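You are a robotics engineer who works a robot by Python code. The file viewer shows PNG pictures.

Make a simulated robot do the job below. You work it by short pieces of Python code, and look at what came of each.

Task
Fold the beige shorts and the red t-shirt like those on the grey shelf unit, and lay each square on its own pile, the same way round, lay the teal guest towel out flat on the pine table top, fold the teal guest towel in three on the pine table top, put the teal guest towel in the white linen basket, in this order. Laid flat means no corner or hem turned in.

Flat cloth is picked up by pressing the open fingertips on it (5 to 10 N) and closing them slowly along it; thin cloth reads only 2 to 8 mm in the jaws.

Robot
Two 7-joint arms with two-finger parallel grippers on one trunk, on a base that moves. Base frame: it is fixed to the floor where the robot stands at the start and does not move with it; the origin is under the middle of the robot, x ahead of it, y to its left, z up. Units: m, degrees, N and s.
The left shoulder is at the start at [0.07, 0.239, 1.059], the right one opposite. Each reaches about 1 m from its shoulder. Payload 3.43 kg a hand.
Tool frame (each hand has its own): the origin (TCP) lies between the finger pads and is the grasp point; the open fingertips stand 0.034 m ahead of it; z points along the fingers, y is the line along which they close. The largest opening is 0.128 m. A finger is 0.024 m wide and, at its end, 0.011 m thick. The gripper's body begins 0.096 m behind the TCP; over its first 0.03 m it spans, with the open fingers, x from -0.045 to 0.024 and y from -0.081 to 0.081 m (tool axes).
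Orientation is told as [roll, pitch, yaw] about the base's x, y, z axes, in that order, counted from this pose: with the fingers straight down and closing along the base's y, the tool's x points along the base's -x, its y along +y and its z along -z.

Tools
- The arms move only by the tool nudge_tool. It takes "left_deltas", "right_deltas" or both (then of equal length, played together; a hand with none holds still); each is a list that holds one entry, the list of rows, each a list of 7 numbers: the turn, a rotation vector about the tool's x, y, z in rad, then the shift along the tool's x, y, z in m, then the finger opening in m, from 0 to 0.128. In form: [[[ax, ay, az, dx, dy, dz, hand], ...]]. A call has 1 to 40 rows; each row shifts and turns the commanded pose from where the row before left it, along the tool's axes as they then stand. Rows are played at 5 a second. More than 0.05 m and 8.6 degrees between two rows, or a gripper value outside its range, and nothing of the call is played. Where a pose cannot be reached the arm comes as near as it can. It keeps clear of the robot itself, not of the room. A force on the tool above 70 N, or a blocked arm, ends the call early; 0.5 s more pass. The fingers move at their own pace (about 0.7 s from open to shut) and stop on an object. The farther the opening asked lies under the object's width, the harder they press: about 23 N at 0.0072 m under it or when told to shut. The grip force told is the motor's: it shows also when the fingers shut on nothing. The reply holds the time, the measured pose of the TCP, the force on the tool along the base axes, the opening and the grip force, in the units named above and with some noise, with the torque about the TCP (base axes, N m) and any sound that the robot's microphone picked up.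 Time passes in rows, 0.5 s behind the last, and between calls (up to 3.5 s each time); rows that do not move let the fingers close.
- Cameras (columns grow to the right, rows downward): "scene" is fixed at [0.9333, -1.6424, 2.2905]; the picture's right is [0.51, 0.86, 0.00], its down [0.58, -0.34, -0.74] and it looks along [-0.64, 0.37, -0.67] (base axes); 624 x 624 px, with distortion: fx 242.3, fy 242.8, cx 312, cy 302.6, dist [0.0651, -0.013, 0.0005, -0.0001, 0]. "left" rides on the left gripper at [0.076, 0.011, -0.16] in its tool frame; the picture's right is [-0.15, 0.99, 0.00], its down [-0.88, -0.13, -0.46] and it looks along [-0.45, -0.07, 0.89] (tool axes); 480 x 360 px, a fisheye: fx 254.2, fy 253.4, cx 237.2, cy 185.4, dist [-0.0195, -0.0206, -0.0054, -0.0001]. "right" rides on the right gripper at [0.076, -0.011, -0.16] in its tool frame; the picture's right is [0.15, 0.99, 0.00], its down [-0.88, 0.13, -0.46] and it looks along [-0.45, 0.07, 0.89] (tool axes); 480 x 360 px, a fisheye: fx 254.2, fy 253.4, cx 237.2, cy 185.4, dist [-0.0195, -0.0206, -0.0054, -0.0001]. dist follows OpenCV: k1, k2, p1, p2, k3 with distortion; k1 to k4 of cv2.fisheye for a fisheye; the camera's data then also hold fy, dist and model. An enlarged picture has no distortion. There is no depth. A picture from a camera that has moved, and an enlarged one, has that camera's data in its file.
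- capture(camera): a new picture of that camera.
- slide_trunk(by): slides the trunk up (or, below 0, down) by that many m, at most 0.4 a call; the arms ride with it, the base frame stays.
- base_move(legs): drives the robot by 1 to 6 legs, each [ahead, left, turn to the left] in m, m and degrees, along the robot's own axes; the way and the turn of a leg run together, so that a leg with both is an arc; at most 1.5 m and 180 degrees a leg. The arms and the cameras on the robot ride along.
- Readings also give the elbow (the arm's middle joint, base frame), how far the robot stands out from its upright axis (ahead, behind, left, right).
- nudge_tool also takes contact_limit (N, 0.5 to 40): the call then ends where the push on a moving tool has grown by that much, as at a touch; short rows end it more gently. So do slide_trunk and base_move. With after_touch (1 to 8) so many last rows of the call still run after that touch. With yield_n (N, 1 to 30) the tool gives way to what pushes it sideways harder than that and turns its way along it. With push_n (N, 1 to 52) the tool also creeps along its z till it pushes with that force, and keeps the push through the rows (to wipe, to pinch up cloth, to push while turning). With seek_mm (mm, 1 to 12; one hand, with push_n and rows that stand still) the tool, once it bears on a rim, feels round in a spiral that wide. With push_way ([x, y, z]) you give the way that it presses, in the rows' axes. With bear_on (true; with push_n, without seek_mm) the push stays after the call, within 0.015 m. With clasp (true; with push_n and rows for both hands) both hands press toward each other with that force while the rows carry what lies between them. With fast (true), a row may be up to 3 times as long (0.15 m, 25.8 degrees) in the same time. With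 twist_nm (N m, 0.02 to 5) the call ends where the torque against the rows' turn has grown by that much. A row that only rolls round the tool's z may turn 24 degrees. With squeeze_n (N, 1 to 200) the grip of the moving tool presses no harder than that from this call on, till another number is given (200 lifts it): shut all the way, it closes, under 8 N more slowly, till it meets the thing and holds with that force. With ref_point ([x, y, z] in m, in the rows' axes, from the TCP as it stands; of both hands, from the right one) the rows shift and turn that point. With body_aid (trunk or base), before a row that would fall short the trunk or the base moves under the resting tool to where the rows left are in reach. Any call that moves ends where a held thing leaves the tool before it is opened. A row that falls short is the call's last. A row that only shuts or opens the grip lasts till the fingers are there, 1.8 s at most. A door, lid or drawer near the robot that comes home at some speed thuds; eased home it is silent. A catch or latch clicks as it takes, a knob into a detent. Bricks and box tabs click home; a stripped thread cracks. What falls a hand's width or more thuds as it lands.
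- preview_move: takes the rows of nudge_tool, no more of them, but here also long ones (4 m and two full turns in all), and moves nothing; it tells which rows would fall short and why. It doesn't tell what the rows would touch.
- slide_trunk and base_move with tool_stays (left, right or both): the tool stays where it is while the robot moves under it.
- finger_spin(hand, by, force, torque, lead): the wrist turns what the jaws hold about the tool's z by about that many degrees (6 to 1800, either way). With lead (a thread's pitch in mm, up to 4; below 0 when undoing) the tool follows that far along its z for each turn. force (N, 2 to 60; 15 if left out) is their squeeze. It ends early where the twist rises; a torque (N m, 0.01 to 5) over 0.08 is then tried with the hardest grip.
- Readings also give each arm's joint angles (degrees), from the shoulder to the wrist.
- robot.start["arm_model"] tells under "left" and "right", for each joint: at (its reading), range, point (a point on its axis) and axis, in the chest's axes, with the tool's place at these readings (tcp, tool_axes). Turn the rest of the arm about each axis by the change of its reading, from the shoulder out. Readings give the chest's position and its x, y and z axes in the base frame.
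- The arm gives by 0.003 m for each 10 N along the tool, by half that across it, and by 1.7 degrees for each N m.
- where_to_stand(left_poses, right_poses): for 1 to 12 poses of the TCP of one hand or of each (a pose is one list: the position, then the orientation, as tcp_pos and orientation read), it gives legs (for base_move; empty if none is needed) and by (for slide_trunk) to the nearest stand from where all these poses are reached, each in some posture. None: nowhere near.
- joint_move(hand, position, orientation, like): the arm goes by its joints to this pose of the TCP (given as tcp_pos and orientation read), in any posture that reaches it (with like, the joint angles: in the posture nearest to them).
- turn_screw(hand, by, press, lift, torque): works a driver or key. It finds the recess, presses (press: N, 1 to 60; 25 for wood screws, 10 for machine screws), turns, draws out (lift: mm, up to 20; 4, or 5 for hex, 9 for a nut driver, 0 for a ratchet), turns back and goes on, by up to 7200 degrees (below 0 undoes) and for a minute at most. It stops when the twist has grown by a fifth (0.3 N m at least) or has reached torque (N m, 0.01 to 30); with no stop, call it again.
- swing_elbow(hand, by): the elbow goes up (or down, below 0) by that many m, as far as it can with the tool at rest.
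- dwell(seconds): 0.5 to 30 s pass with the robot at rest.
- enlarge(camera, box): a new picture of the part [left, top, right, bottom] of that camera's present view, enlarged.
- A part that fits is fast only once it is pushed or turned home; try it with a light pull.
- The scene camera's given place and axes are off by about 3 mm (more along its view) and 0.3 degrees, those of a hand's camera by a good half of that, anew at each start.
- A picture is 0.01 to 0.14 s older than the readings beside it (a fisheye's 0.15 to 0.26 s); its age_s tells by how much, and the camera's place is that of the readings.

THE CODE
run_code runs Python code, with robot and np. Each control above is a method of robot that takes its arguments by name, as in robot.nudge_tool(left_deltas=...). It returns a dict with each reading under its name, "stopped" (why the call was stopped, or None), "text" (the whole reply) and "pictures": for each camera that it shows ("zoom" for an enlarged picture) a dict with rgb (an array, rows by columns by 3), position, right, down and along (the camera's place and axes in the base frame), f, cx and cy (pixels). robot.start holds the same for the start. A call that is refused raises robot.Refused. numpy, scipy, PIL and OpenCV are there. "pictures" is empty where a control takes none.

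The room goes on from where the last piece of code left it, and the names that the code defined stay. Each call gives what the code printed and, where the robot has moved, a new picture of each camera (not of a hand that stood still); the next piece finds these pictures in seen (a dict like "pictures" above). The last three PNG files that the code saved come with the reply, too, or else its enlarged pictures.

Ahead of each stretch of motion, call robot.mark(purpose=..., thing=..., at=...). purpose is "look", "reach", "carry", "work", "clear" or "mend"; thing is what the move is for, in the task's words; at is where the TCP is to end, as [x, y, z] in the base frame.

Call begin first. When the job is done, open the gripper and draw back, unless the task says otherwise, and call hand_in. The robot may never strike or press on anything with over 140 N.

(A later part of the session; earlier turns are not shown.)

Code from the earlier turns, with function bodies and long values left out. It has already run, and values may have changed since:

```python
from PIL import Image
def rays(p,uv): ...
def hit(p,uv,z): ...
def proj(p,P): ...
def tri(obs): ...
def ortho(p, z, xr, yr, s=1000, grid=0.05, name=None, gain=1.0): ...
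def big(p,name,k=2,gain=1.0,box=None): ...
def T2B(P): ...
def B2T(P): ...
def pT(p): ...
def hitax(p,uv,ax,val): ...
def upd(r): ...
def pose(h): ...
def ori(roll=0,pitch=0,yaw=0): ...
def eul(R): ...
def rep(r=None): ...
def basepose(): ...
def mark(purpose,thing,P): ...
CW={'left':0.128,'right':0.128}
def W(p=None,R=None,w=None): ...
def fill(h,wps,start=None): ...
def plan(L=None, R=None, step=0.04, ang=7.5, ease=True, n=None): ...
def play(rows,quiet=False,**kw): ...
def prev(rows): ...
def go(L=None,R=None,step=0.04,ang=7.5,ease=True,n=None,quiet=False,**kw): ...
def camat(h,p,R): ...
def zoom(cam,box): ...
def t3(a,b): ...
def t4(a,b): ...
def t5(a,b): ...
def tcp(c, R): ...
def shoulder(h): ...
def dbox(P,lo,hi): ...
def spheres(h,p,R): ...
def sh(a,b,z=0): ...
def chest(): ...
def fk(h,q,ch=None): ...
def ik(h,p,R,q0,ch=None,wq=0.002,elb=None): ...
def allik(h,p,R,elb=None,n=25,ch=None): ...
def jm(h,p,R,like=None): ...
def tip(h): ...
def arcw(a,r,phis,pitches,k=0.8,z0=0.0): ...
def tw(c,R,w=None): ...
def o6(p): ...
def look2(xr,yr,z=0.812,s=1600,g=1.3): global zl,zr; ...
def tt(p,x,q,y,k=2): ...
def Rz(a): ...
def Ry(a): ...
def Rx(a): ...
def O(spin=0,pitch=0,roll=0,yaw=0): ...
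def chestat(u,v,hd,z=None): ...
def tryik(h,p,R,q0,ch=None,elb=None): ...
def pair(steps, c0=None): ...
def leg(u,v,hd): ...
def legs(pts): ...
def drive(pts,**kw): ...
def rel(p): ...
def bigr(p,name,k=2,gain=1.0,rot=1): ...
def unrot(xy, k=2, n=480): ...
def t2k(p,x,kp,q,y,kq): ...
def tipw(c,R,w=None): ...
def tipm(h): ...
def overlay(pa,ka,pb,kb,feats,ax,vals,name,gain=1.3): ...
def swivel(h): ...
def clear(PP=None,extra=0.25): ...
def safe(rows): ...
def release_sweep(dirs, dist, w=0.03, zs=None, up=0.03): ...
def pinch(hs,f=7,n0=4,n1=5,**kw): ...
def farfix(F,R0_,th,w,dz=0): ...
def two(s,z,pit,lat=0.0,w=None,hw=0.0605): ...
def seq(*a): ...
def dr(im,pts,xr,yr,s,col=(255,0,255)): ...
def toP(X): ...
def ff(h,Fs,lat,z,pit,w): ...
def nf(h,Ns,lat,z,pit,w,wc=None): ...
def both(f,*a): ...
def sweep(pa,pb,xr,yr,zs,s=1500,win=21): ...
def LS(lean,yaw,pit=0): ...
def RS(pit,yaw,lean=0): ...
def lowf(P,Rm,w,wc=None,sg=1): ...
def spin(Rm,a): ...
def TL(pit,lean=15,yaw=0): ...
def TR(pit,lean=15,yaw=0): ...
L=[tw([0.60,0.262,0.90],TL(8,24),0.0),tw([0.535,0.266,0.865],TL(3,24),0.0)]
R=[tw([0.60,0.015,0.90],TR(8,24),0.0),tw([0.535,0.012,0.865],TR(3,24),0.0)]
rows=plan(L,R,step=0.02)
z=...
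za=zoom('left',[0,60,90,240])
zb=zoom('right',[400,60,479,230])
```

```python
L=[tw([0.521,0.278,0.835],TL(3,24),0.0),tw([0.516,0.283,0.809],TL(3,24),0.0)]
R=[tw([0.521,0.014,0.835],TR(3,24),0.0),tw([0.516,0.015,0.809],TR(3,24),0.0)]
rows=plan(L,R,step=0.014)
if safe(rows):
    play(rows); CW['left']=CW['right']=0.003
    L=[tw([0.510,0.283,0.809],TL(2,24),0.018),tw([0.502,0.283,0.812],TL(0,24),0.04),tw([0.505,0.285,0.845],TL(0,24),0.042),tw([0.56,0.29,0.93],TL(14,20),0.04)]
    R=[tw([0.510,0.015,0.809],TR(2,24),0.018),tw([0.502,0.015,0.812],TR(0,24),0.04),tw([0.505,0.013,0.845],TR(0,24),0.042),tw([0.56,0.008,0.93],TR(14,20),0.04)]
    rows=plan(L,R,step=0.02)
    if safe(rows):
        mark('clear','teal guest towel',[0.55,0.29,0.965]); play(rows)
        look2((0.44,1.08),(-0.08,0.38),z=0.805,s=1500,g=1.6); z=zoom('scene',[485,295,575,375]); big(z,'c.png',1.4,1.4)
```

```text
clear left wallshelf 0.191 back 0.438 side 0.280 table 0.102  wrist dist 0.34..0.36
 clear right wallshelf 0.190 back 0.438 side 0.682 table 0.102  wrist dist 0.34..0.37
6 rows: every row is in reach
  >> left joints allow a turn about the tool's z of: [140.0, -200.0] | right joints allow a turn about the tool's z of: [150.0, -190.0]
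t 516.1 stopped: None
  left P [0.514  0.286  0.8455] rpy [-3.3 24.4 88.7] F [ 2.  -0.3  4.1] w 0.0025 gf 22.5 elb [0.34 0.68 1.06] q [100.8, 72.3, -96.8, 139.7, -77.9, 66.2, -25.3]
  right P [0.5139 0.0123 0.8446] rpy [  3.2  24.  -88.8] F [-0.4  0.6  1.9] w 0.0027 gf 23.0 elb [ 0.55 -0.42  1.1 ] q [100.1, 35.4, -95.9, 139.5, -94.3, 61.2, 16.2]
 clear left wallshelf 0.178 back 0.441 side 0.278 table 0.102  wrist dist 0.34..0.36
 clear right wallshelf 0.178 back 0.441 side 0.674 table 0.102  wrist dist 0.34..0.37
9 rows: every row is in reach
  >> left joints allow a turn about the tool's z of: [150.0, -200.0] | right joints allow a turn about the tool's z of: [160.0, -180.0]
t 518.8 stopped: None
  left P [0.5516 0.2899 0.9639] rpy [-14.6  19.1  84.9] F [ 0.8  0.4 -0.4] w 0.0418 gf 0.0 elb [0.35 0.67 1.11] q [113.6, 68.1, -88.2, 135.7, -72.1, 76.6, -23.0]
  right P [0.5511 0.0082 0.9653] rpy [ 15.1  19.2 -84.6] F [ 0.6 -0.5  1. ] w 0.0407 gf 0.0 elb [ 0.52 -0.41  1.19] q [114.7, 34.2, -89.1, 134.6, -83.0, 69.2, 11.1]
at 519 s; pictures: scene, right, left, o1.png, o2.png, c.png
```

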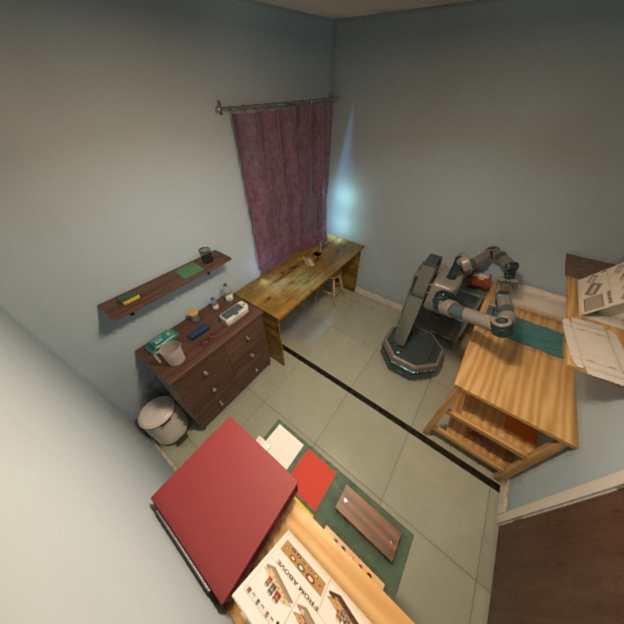

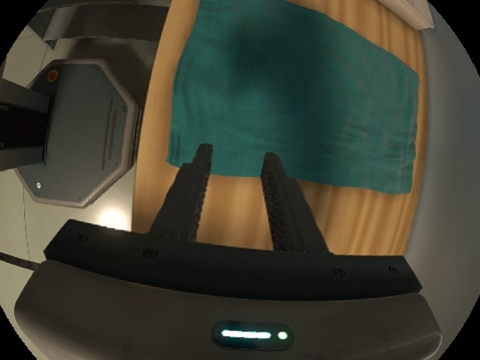

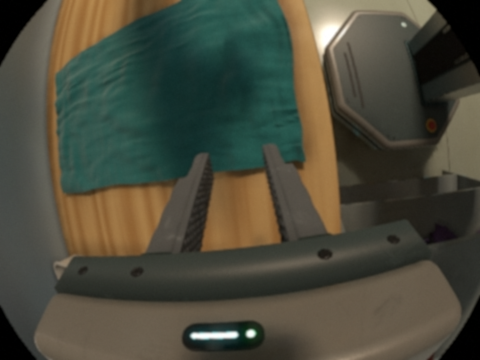

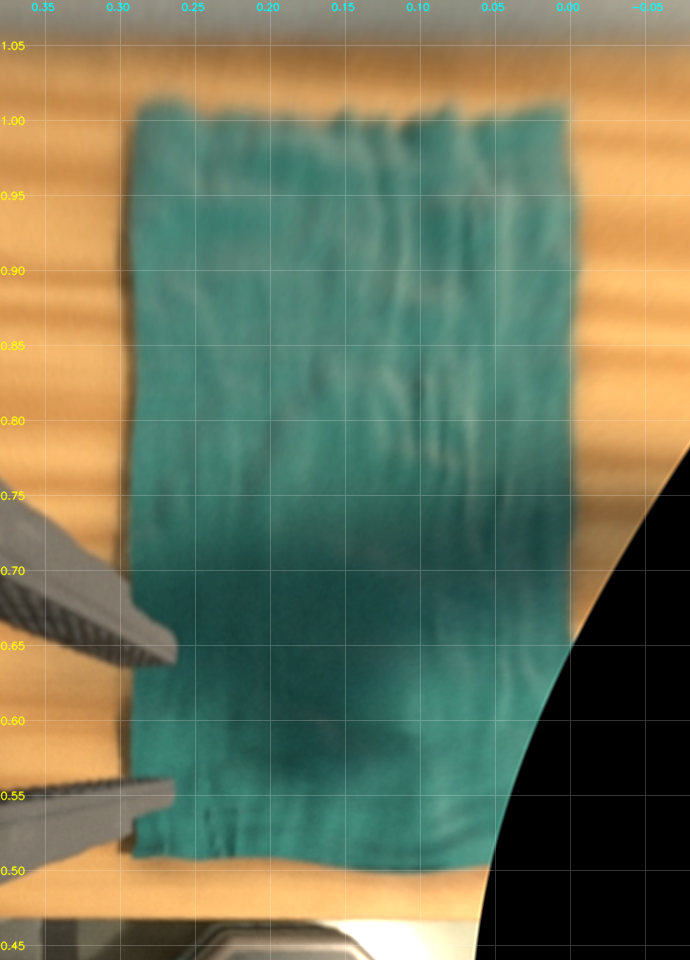

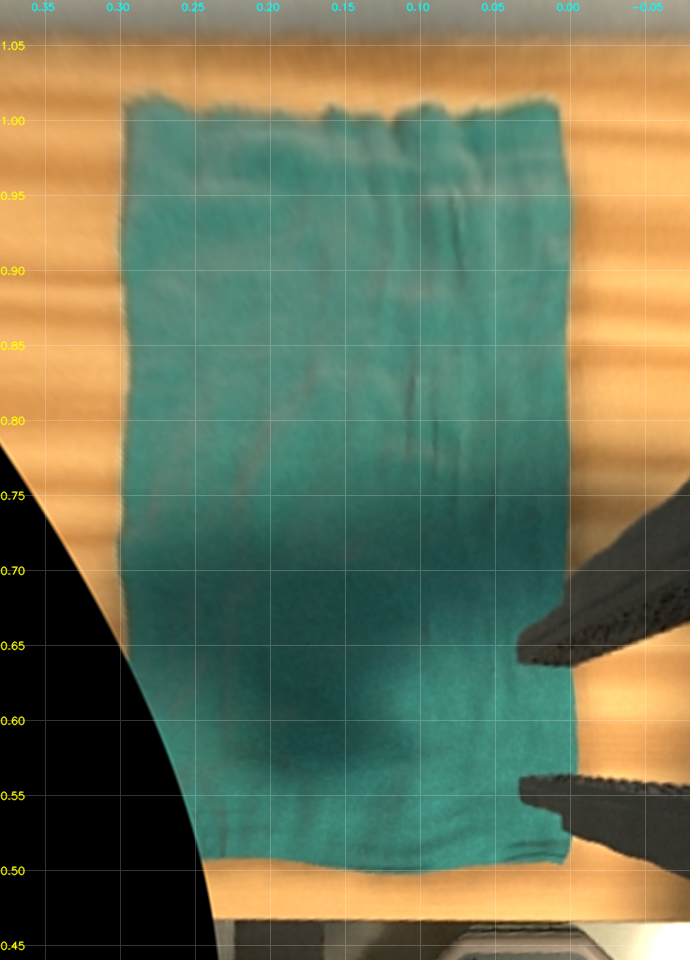

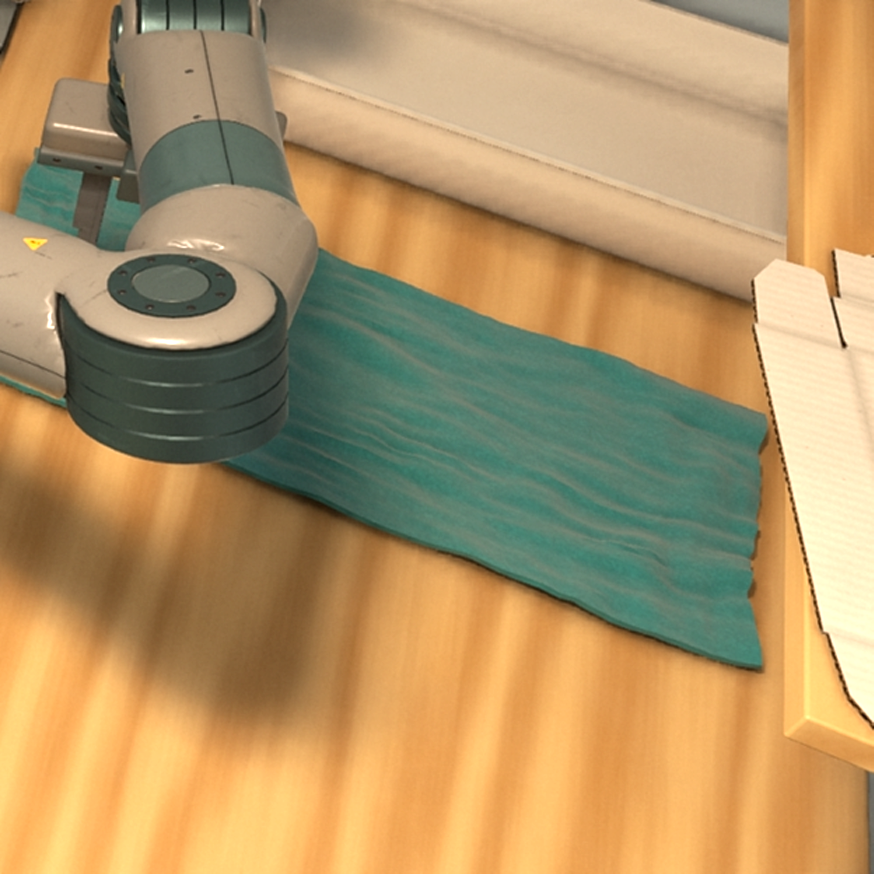

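```python
za=zoom('left',[255,110,335,190]); zb=zoom('right',[140,110,220,190])
Image.fromarray(np.clip(np.hstack([za['rgb'],zb['rgb']])*1.8,0,255).astype(np.uint8)).save('a.png')
RLd=TL(0,38,38); RRd=TR(0,38,-38); print(RLd[:,2],RLd[:,1],RRd[:,2])
L=[tw([0.72,0.285,0.89],TL(18,28,14),0.04),tw([0.88,0.28,0.85],TL(6,36,30),0.04),tw([0.992,0.277,0.828],RLd,0.038)]
R=[tw([0.72,0.02,0.89],TR(18,28,-14),0.04),tw([0.88,0.025,0.85],TR(6,36,-30),0.04),tw([0.994,0.028,0.828],RRd,0.038)]
rows=plan(L,R,step=0.035)
print(safe(rows))
```

```text
[ 0.379  -0.4851 -0.788 ] [-0.788  -0.6157 -0.    ] [ 0.379   0.4851 -0.788 ]
 clear left wallshelf 0.035 back 0.040 side 0.261 table 0.106  wrist dist 0.36..0.72
 clear right wallshelf 0.035 back 0.038 side 0.671 table 0.106  wrist dist 0.37..0.72
14 rows: every row is in reach
True
at 519 s; pictures: scene, a.png
```

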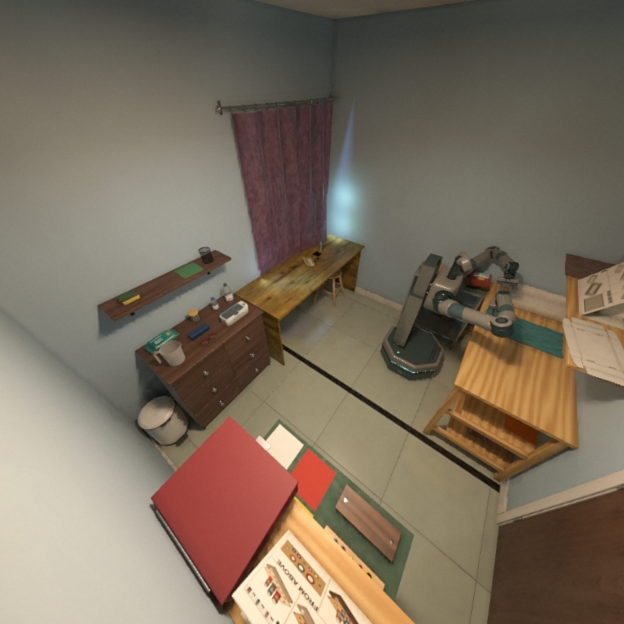

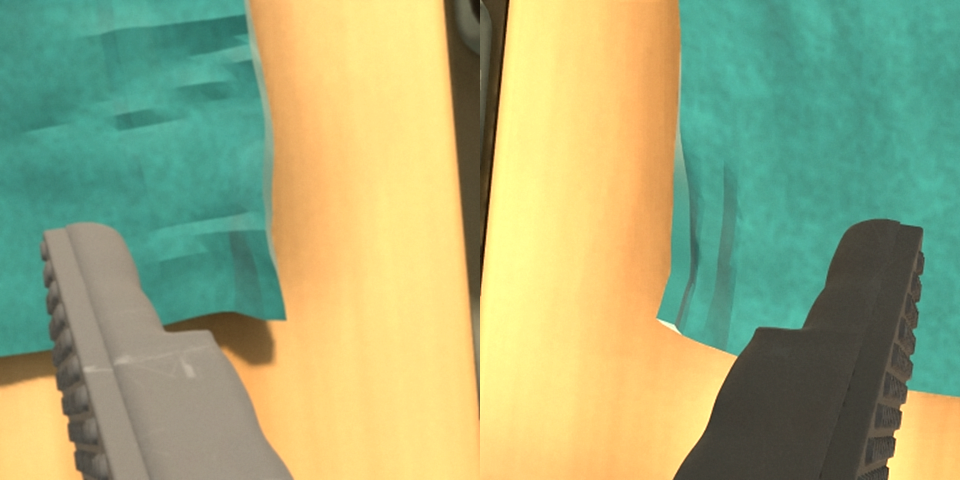

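```python
sh=hit(za,np.array([(272,363)]),0.801)[0]; print('shadow',sh)
for z_ in (0.805,0.81,0.815,0.82,0.83): 
    c=hit(za,np.array([(287,320)]),z_)[0]; print(c,(sh[:2]-c[:2])/(z_-0.801))
z=zoom('scene',[484,303,504,323]); big(z,'c.png',1.3,1.5)
```

```text
shadow [0.5109 0.3034 0.801 ]
[0.5064 0.2935 0.805 ] [1.1275 2.4562]
[0.5063 0.2932 0.81  ] [0.5154 1.1282]
[0.5062 0.2929 0.815 ] [0.3406 0.7488]
[0.506  0.2926 0.82  ] [0.2577 0.5691]
[0.5058 0.2919 0.83  ] [0.1778 0.3956]
at 519 s; pictures: c.png
```

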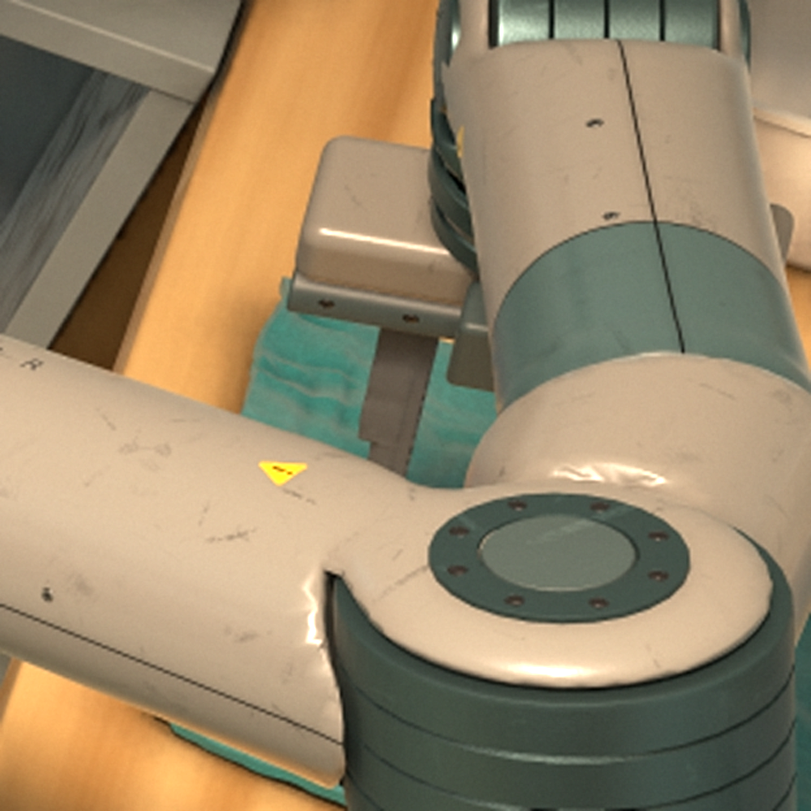

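```python
mark('reach','teal guest towel',[0.99,0.285,0.836]); play(rows)
look2((0.88,1.08),(-0.05,0.35),z=0.806,s=2400,g=1.6); z=zoom('scene',[478,300,528,350]); big(z,'c.png',1.5,1.5)
```

```text
>> left joints allow a turn about the tool's z of: [130.0, -220.0] | right joints allow a turn about the tool's z of: [190.0, -150.0]
t 523.1 stopped: None
  left P [0.9856 0.2867 0.8632] rpy [ -0.3  37.9 127.9] F [1.4 0.6 0. ] w 0.0388 gf 0.0 elb [0.56 0.48 1.04] q [90.8, 31.5, -87.6, 51.0, -69.2, 61.0, -38.3]
  right P [0.9871 0.0185 0.8606] rpy [  -0.4   37.9 -128.5] F [ 0.6 -0.8  1. ] w 0.0377 gf 0.0 elb [ 0.61 -0.28  1.04] q [90.4, 15.1, -87.3, 52.3, -80.7, 55.7, -17.3]
at 523 s; pictures: scene, right, left, o1.png, o2.png, c.png
```

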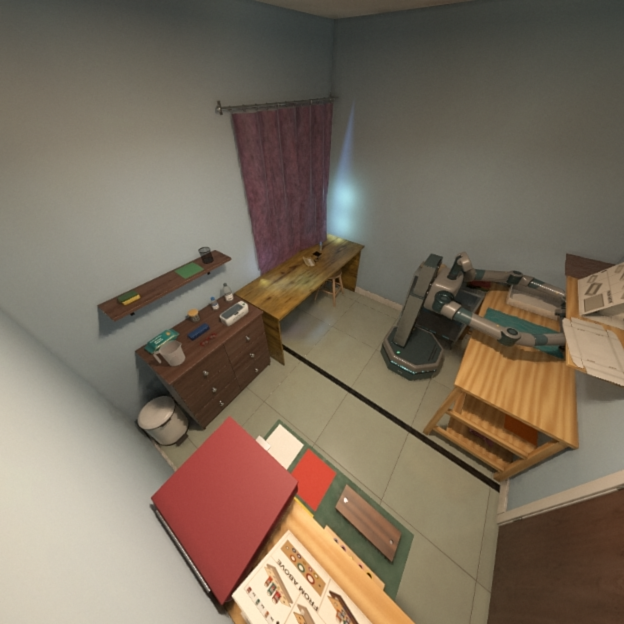

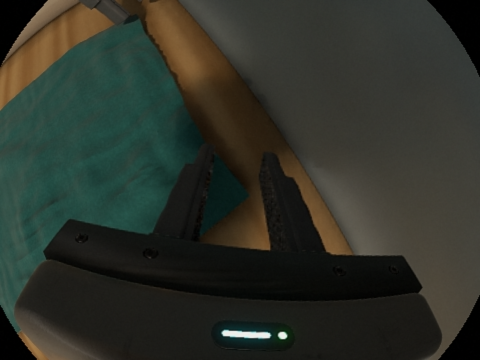

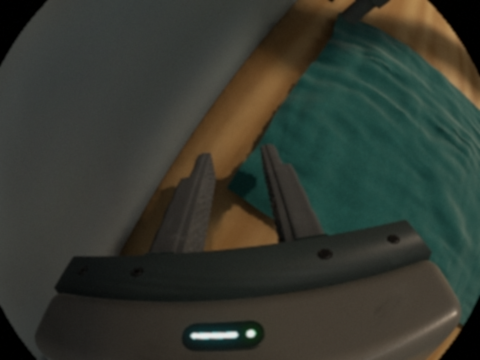

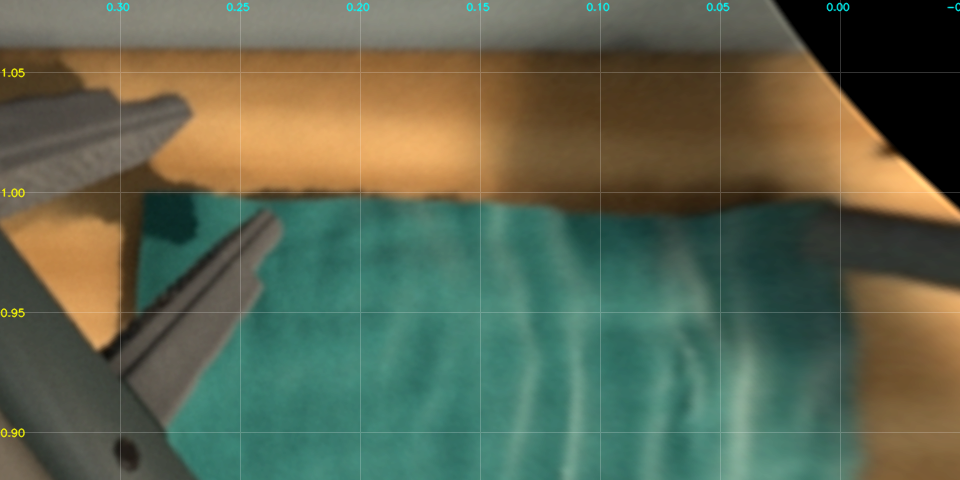

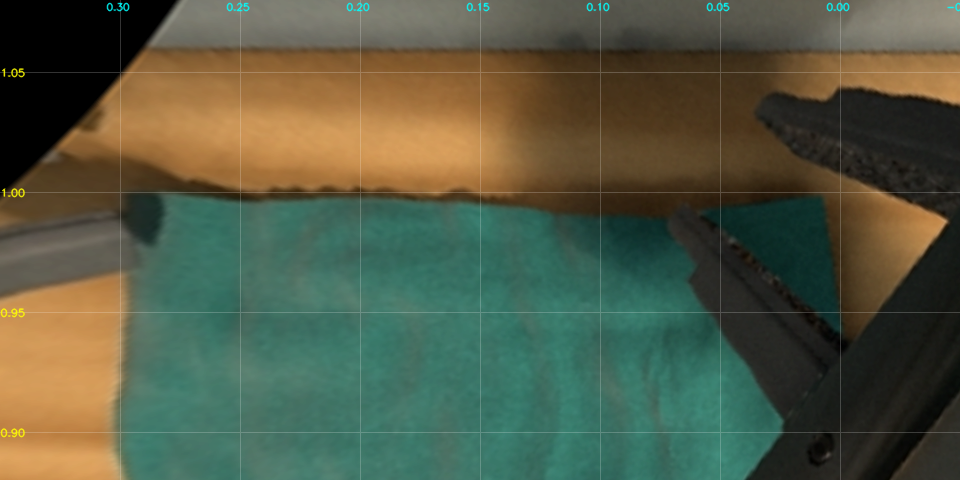

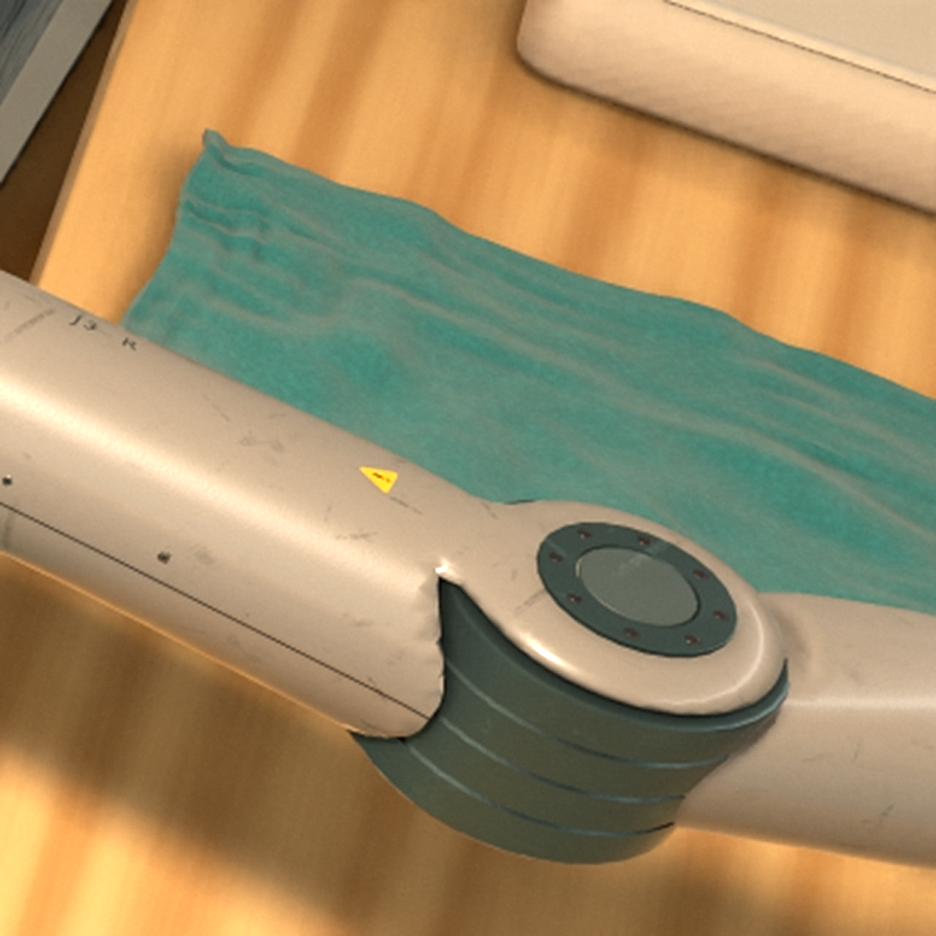

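```python
RLd=TL(-4,38,38); RRd=TR(-4,38,-38)
rows=plan([tw([0.989,0.269,0.805],RLd,0.038)],[tw([0.986,0.030,0.805],RRd,0.038)],step=0.012)
if safe(rows):
    play(rows,quiet=True); pinch(['left','right'],f=6,n0=3,n1=4); print(tip('left'),tip('right'))
    za=zoom('left',[150,80,320,240]); zb=zoom('right',[160,80,330,240]); big(za,'a.png',1.6,2.2); big(zb,'b.png',1.6,2.5)
```

```text
clear left wallshelf 0.068 back 0.037 side 0.260 table 0.079  wrist dist 0.72..0.73
 clear right wallshelf 0.070 back 0.038 side 0.699 table 0.079  wrist dist 0.72..0.72
4 rows: every row is in reach
  >> left joints allow a turn about the tool's z of: [130.0, -220.0] | right joints allow a turn about the tool's z of: [200.0, -150.0]
  >> left joints allow a turn about the tool's z of: [130.0, -220.0] | right joints allow a turn about the tool's z of: [200.0, -150.0]
t 532.8 stopped: None
  left P [0.982  0.2778 0.8365] rpy [  5.5  38.6 131.1] F [ 0.8 -1.   5.5] w 0.0074 gf 4.3 elb [0.57 0.47 1.02] q [87.7, 29.9, -85.7, 47.1, -66.1, 62.3, -40.9]
  right P [0.9805 0.0204 0.8368] rpy [  -5.1   38.2 -131.1] F [-0.6  1.4  5.5] w 0.0055 gf 3.3 elb [ 0.61 -0.28  1.02] q [87.7, 15.1, -85.8, 51.0, -78.4, 55.6, -19.3]
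[0.9873 0.2668 0.8026] [0.9858 0.0311 0.8028]
at 533 s; pictures: scene, right, left, a.png, b.png
```

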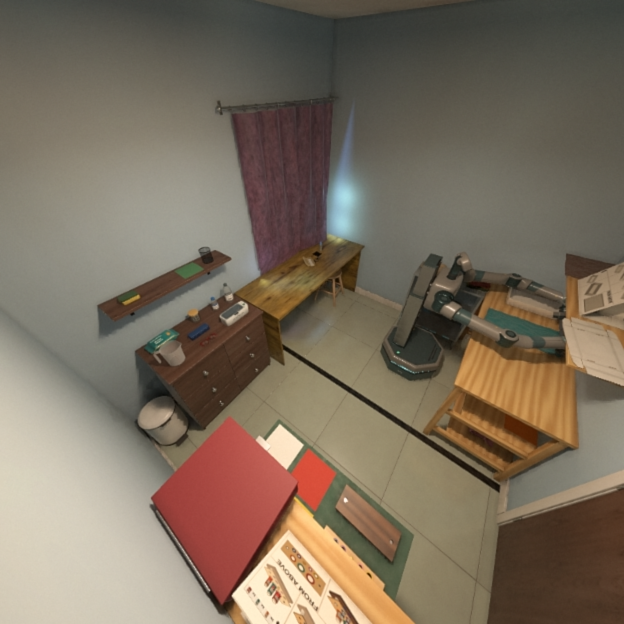

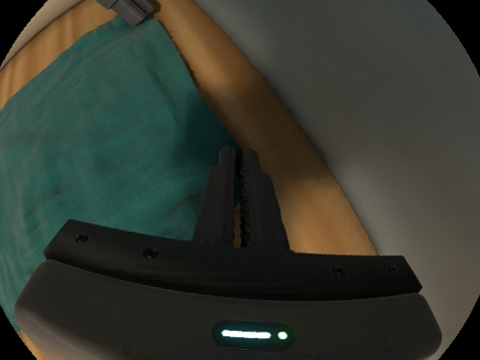

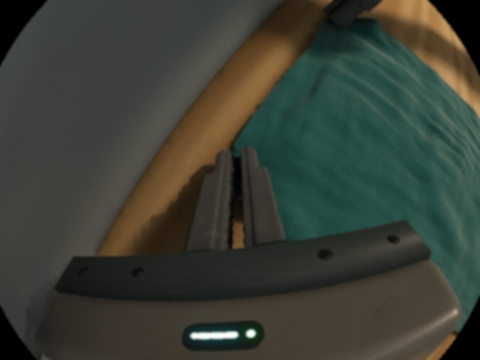

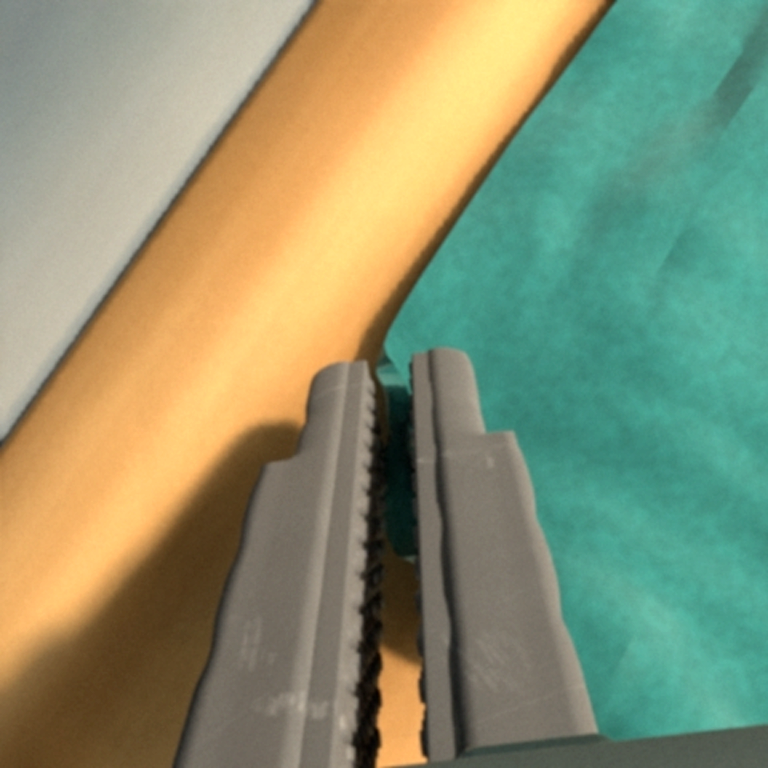

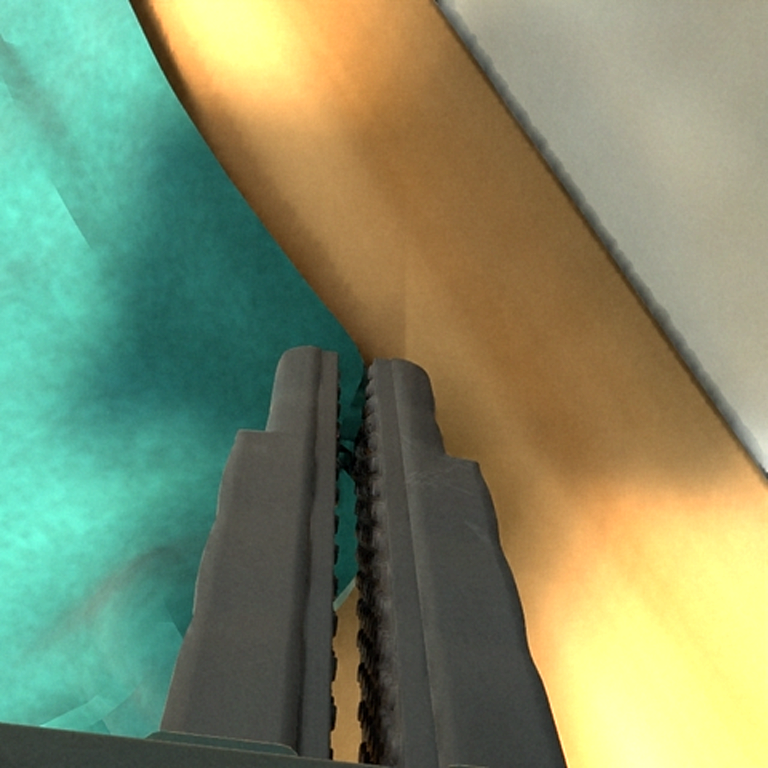

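```python
print(CW)
rep()
```

```text
{'left': 0.0, 'right': 0.0}
t 532.8 stopped: None
  left P [0.982  0.2778 0.8365] rpy [  5.5  38.6 131.1] F [ 0.8 -1.   5.5] w 0.0074 gf 4.3 elb [0.57 0.47 1.02] q [87.7, 29.9, -85.7, 47.1, -66.1, 62.3, -40.9]
  right P [0.9805 0.0204 0.8368] rpy [  -5.1   38.2 -131.1] F [-0.6  1.4  5.5] w 0.0055 gf 3.3 elb [ 0.61 -0.28  1.02] q [87.7, 15.1, -85.8, 51.0, -78.4, 55.6, -19.3]
at 533 s; pictures: none, as the robot has not moved
```

```python
z=zoom('scene',[470,265,610,385]); big(z,'a.png',1)
zl=pT(robot.capture(camera='left')['pictures']['left']); zr=pT(robot.capture(camera='right')['pictures']['right'])
big(zl,'b.png',2,1.2); big(zr,'c.png',2,1.2)
```

```text
(L=None, R=None, step=0.04, ang=7.5, ease=True, n=None)
at 533 s; pictures: a.png, b.png, c.png
```

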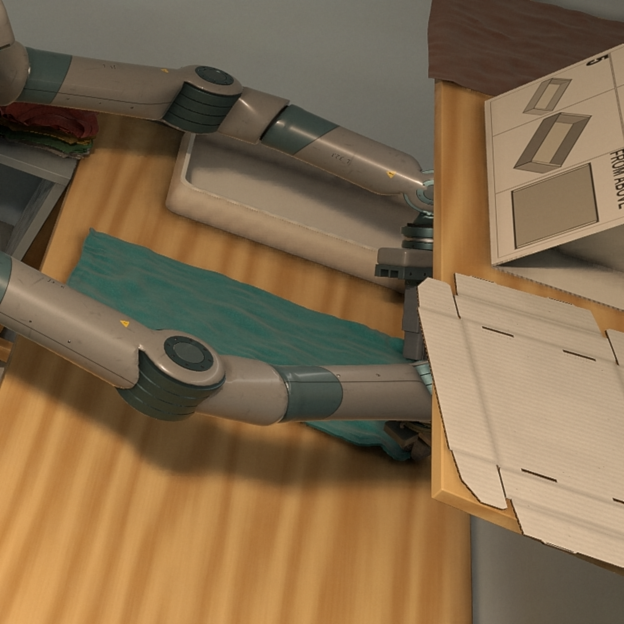

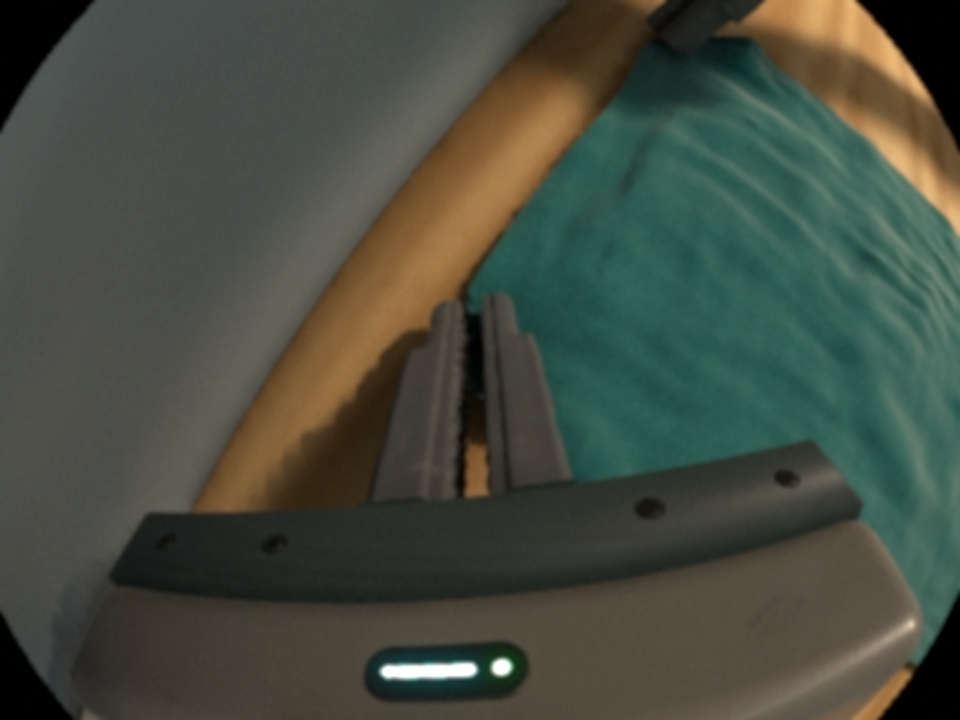

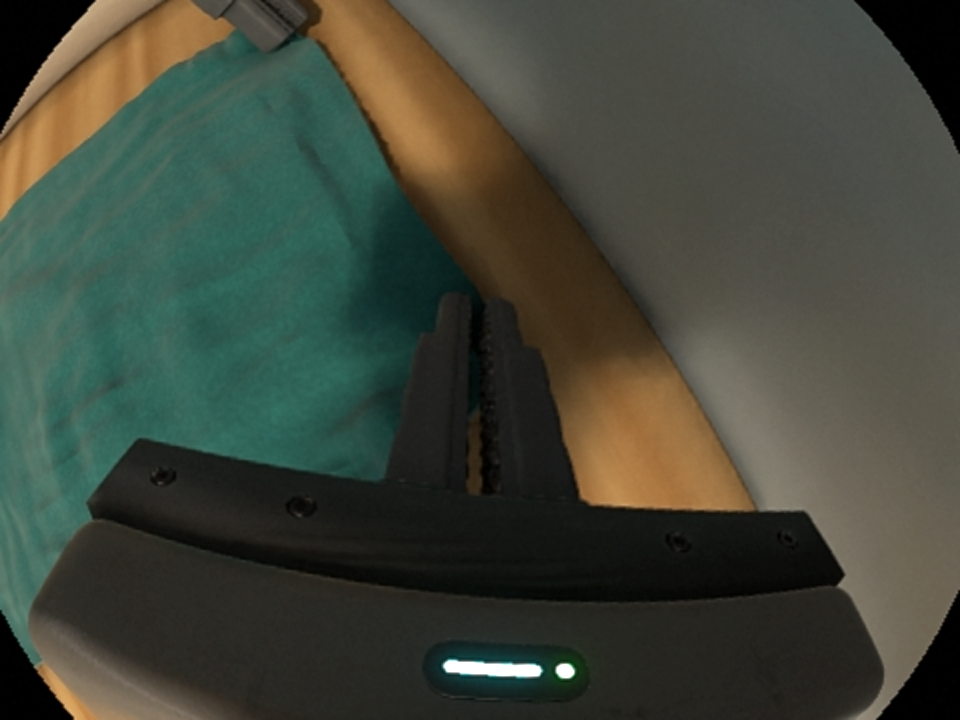

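```python
vc=0.149
path=[(0.968,0.835,0.118,0,38,34),(0.915,0.880,0.118,10,38,26),(0.84,0.905,0.119,20,38,15),(0.77,0.885,0.121,27,37,6),(0.722,0.850,0.122,30,36,0)]
L=[tw([u,vc+s,z],TL(p,l,y)) for u,z,s,p,l,y in path]
R=[tw([u,vc-s,z],TR(p,l,-y)) for u,z,s,p,l,y in path]
rows=plan(L,R,step=0.018,ang=4)
ok=safe(rows); print(ok)
print(tip('left'),tip('right'))
```

```text
clear left wallshelf 0.007 back 0.038 side 0.242 table 0.075  wrist dist 0.45..0.73
 clear right wallshelf 0.007 back 0.040 side 0.692 table 0.076  wrist dist 0.43..0.72
20 rows: every row is in reach
True
[0.9873 0.2668 0.8026] [0.9858 0.0311 0.8028]
at 533 s; pictures: scene
```

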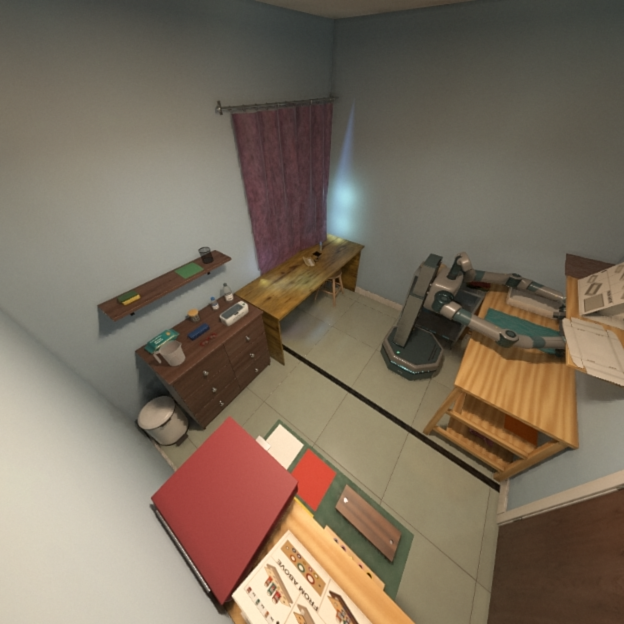

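```python
def mk(path):
    return [tw([u,vc+s,z],TL(p,l,y)) for u,z,s,p,l,y in path],[tw([u,vc-s,z],TR(p,l,-y)) for u,z,s,p,l,y in path]
for path in ([(0.968,0.835,0.118,7,39,33),(0.915,0.880,0.118,22,40,22),(0.84,0.902,0.119,32,39,10),(0.77,0.885,0.121,33,37,3),(0.722,0.850,0.122,32,36,0)],
             [(0.968,0.835,0.118,6,42,33),(0.915,0.880,0.118,18,45,24),(0.84,0.902,0.119,28,44,12),(0.77,0.885,0.121,32,40,3),(0.722,0.850,0.122,32,36,0)]):
    L,R=mk(path); rows=plan(L,R,step=0.018,ang=4); print(safe(rows))
```

```text
clear left wallshelf 0.035 back 0.038 side 0.242 table 0.075  wrist dist 0.44..0.73
 clear right wallshelf 0.035 back 0.040 side 0.688 table 0.076  wrist dist 0.43..0.72
21 rows: every row is in reach
True
 clear left wallshelf 0.041 back 0.038 side 0.234 table 0.075  wrist dist 0.44..0.73
 clear right wallshelf 0.041 back 0.040 side 0.702 table 0.076  wrist dist 0.43..0.72
20 rows: every row is in reach
True
at 533 s; pictures: scene
```

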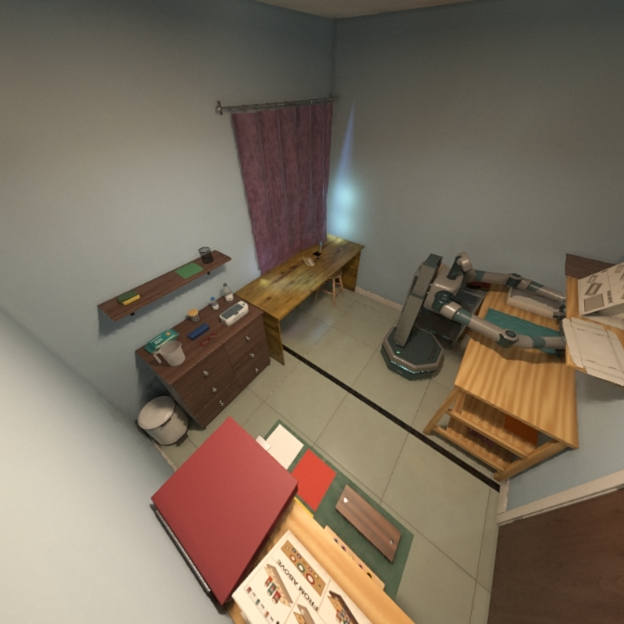

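```python
path=[(0.968,0.835,0.118,7,39,33),(0.915,0.880,0.118,22,40,22),(0.84,0.902,0.119,32,39,10),(0.77,0.885,0.121,33,37,3),(0.722,0.850,0.122,32,36,0)]
L,R=mk(path); rows=plan(L,R,step=0.018,ang=4)
mark('work','teal guest towel',L[-1][0])
play(rows)
z=zoom('scene',[470,265,610,385]); big(z,'a.png',1)
zl=pT(robot.capture(camera='left')['pictures']['left']); zr=pT(robot.capture(camera='right')['pictures']['right'])
big(zl,'b.png',2,1.2); big(zr,'c.png',2,1.2)
```

```text
>> left joints allow a turn about the tool's z of: [120.0, -220.0] | right joints allow a turn about the tool's z of: [220.0, -230.0]
t 537.6 stopped: None
  left P [0.7039 0.2804 0.8766] rpy [-37.2  29.5  69.6] F [ 2.9 -0.6 -0.6] w 0.0035 gf 23.2 elb [0.37 0.67 1.04] q [91.3, 67.7, -90.2, 121.2, -89.0, 44.4, -47.2]
  right P [0.7041 0.0161 0.8772] rpy [ 37.4  30.  -69.1] F [1.  1.1 2. ] w 0.0025 gf 23.2 elb [ 0.53 -0.45  1.06] q [94.6, 41.1, -94.5, 124.3, -116.7, 47.8, -5.4]
at 538 s; pictures: scene, right, left, a.png, b.png, c.png
```

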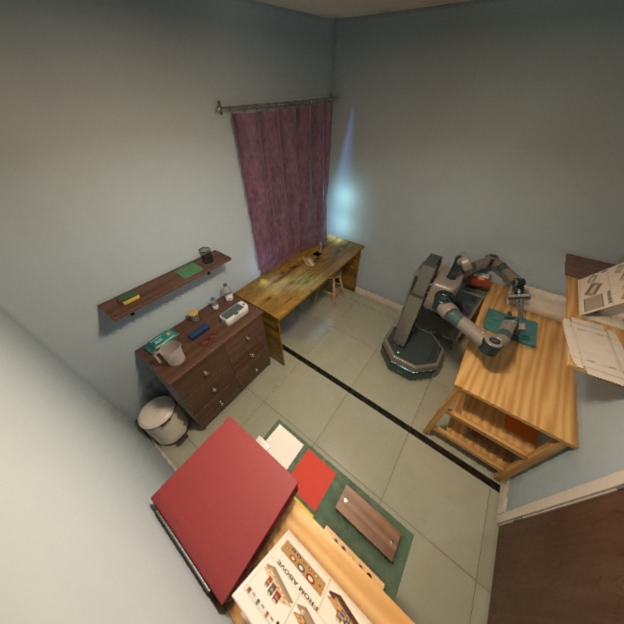

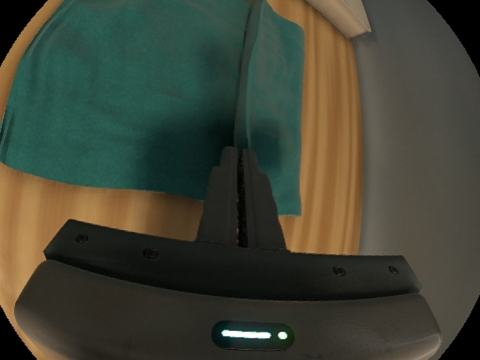

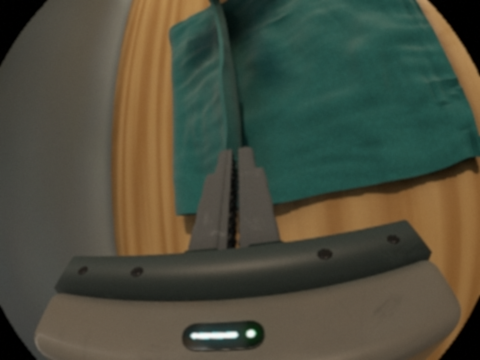

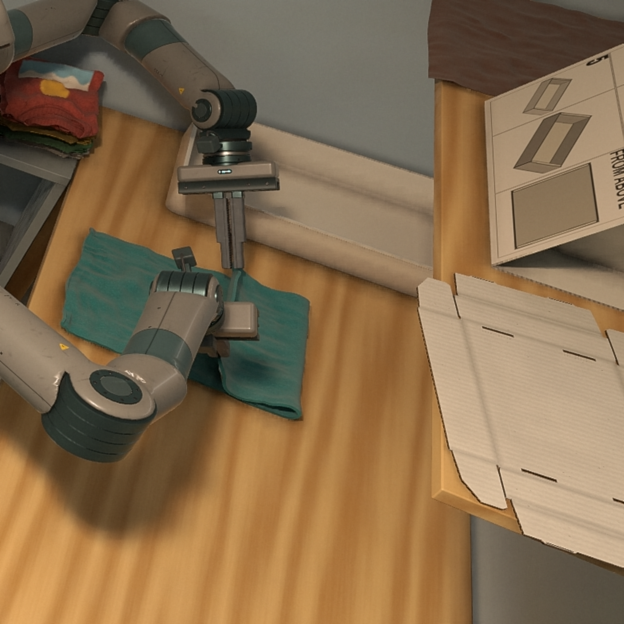

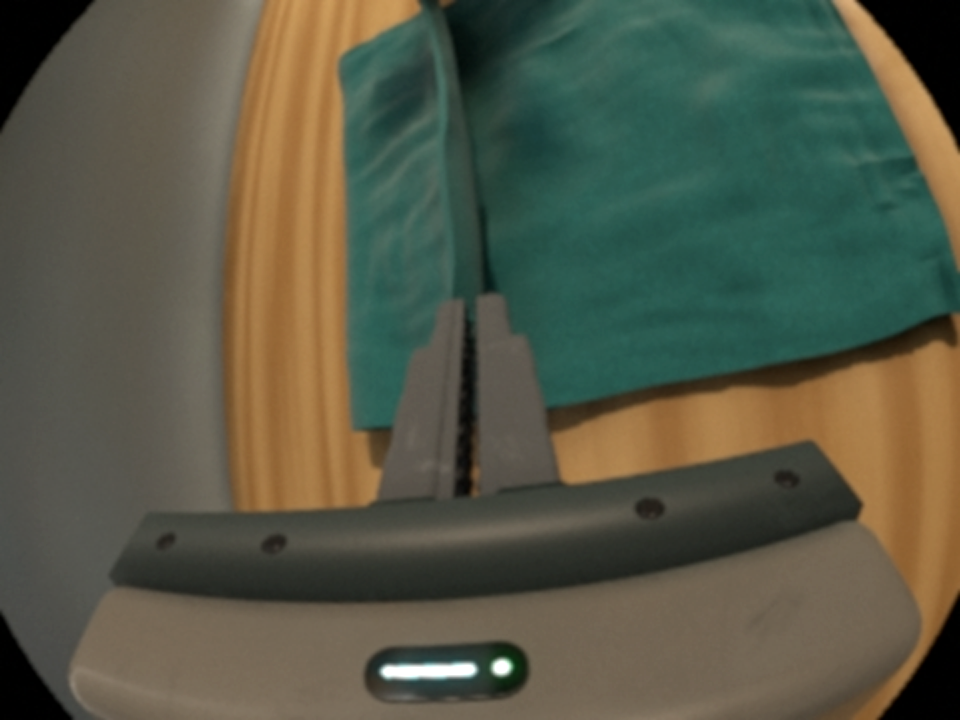

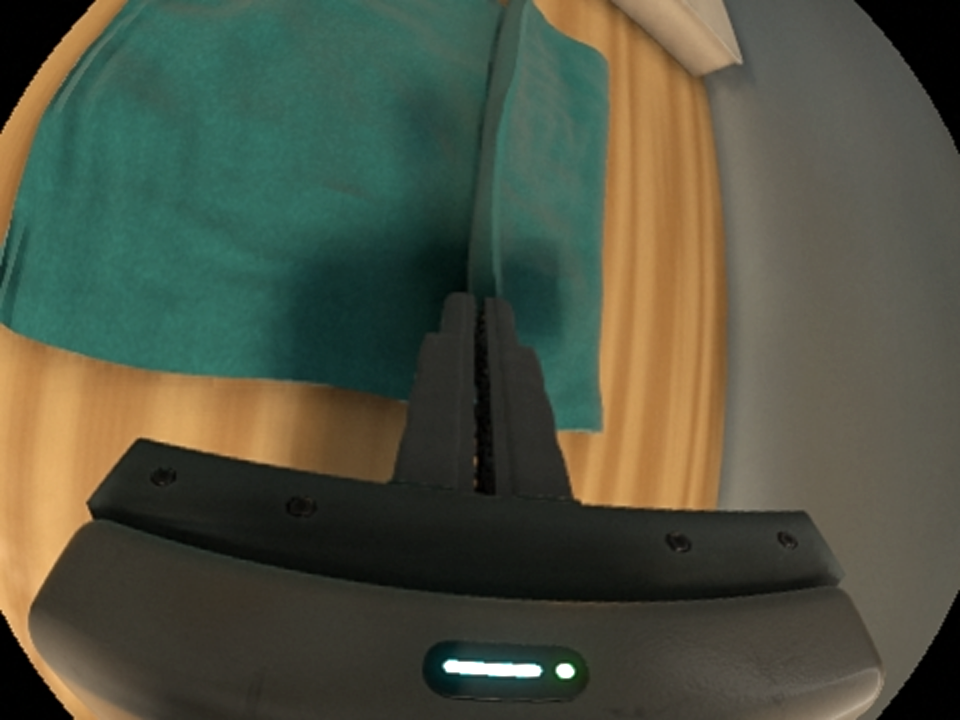

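```python
look2((0.45,0.95),(-0.06,0.36),z=0.808,s=1600,g=1.3)
z1=zoom('right',[180,0,330,180]); big(z1,'c.png',1,1.4)
for p,n in ((zl,'L'),(zr,'R')):
    print(n,p['position'])
print('fold corners', tri([(zl,(353/2,429/2)),(zr,(607/2,62/2))]), tri([(zl,(340/2,62/2)),(zr,(601/2,430/2))]))
```

```text
L [0.6018 0.3101 1.018 ]
R [ 0.6027 -0.016   1.0192]
fold corners (array([0.8344, 0.2923, 0.8245]), [0.0007, 0.0007]) (array([0.8382, 0.0049, 0.824 ]), [0.0018, 0.0018])
at 538 s; pictures: o1.png, o2.png, c.png
```

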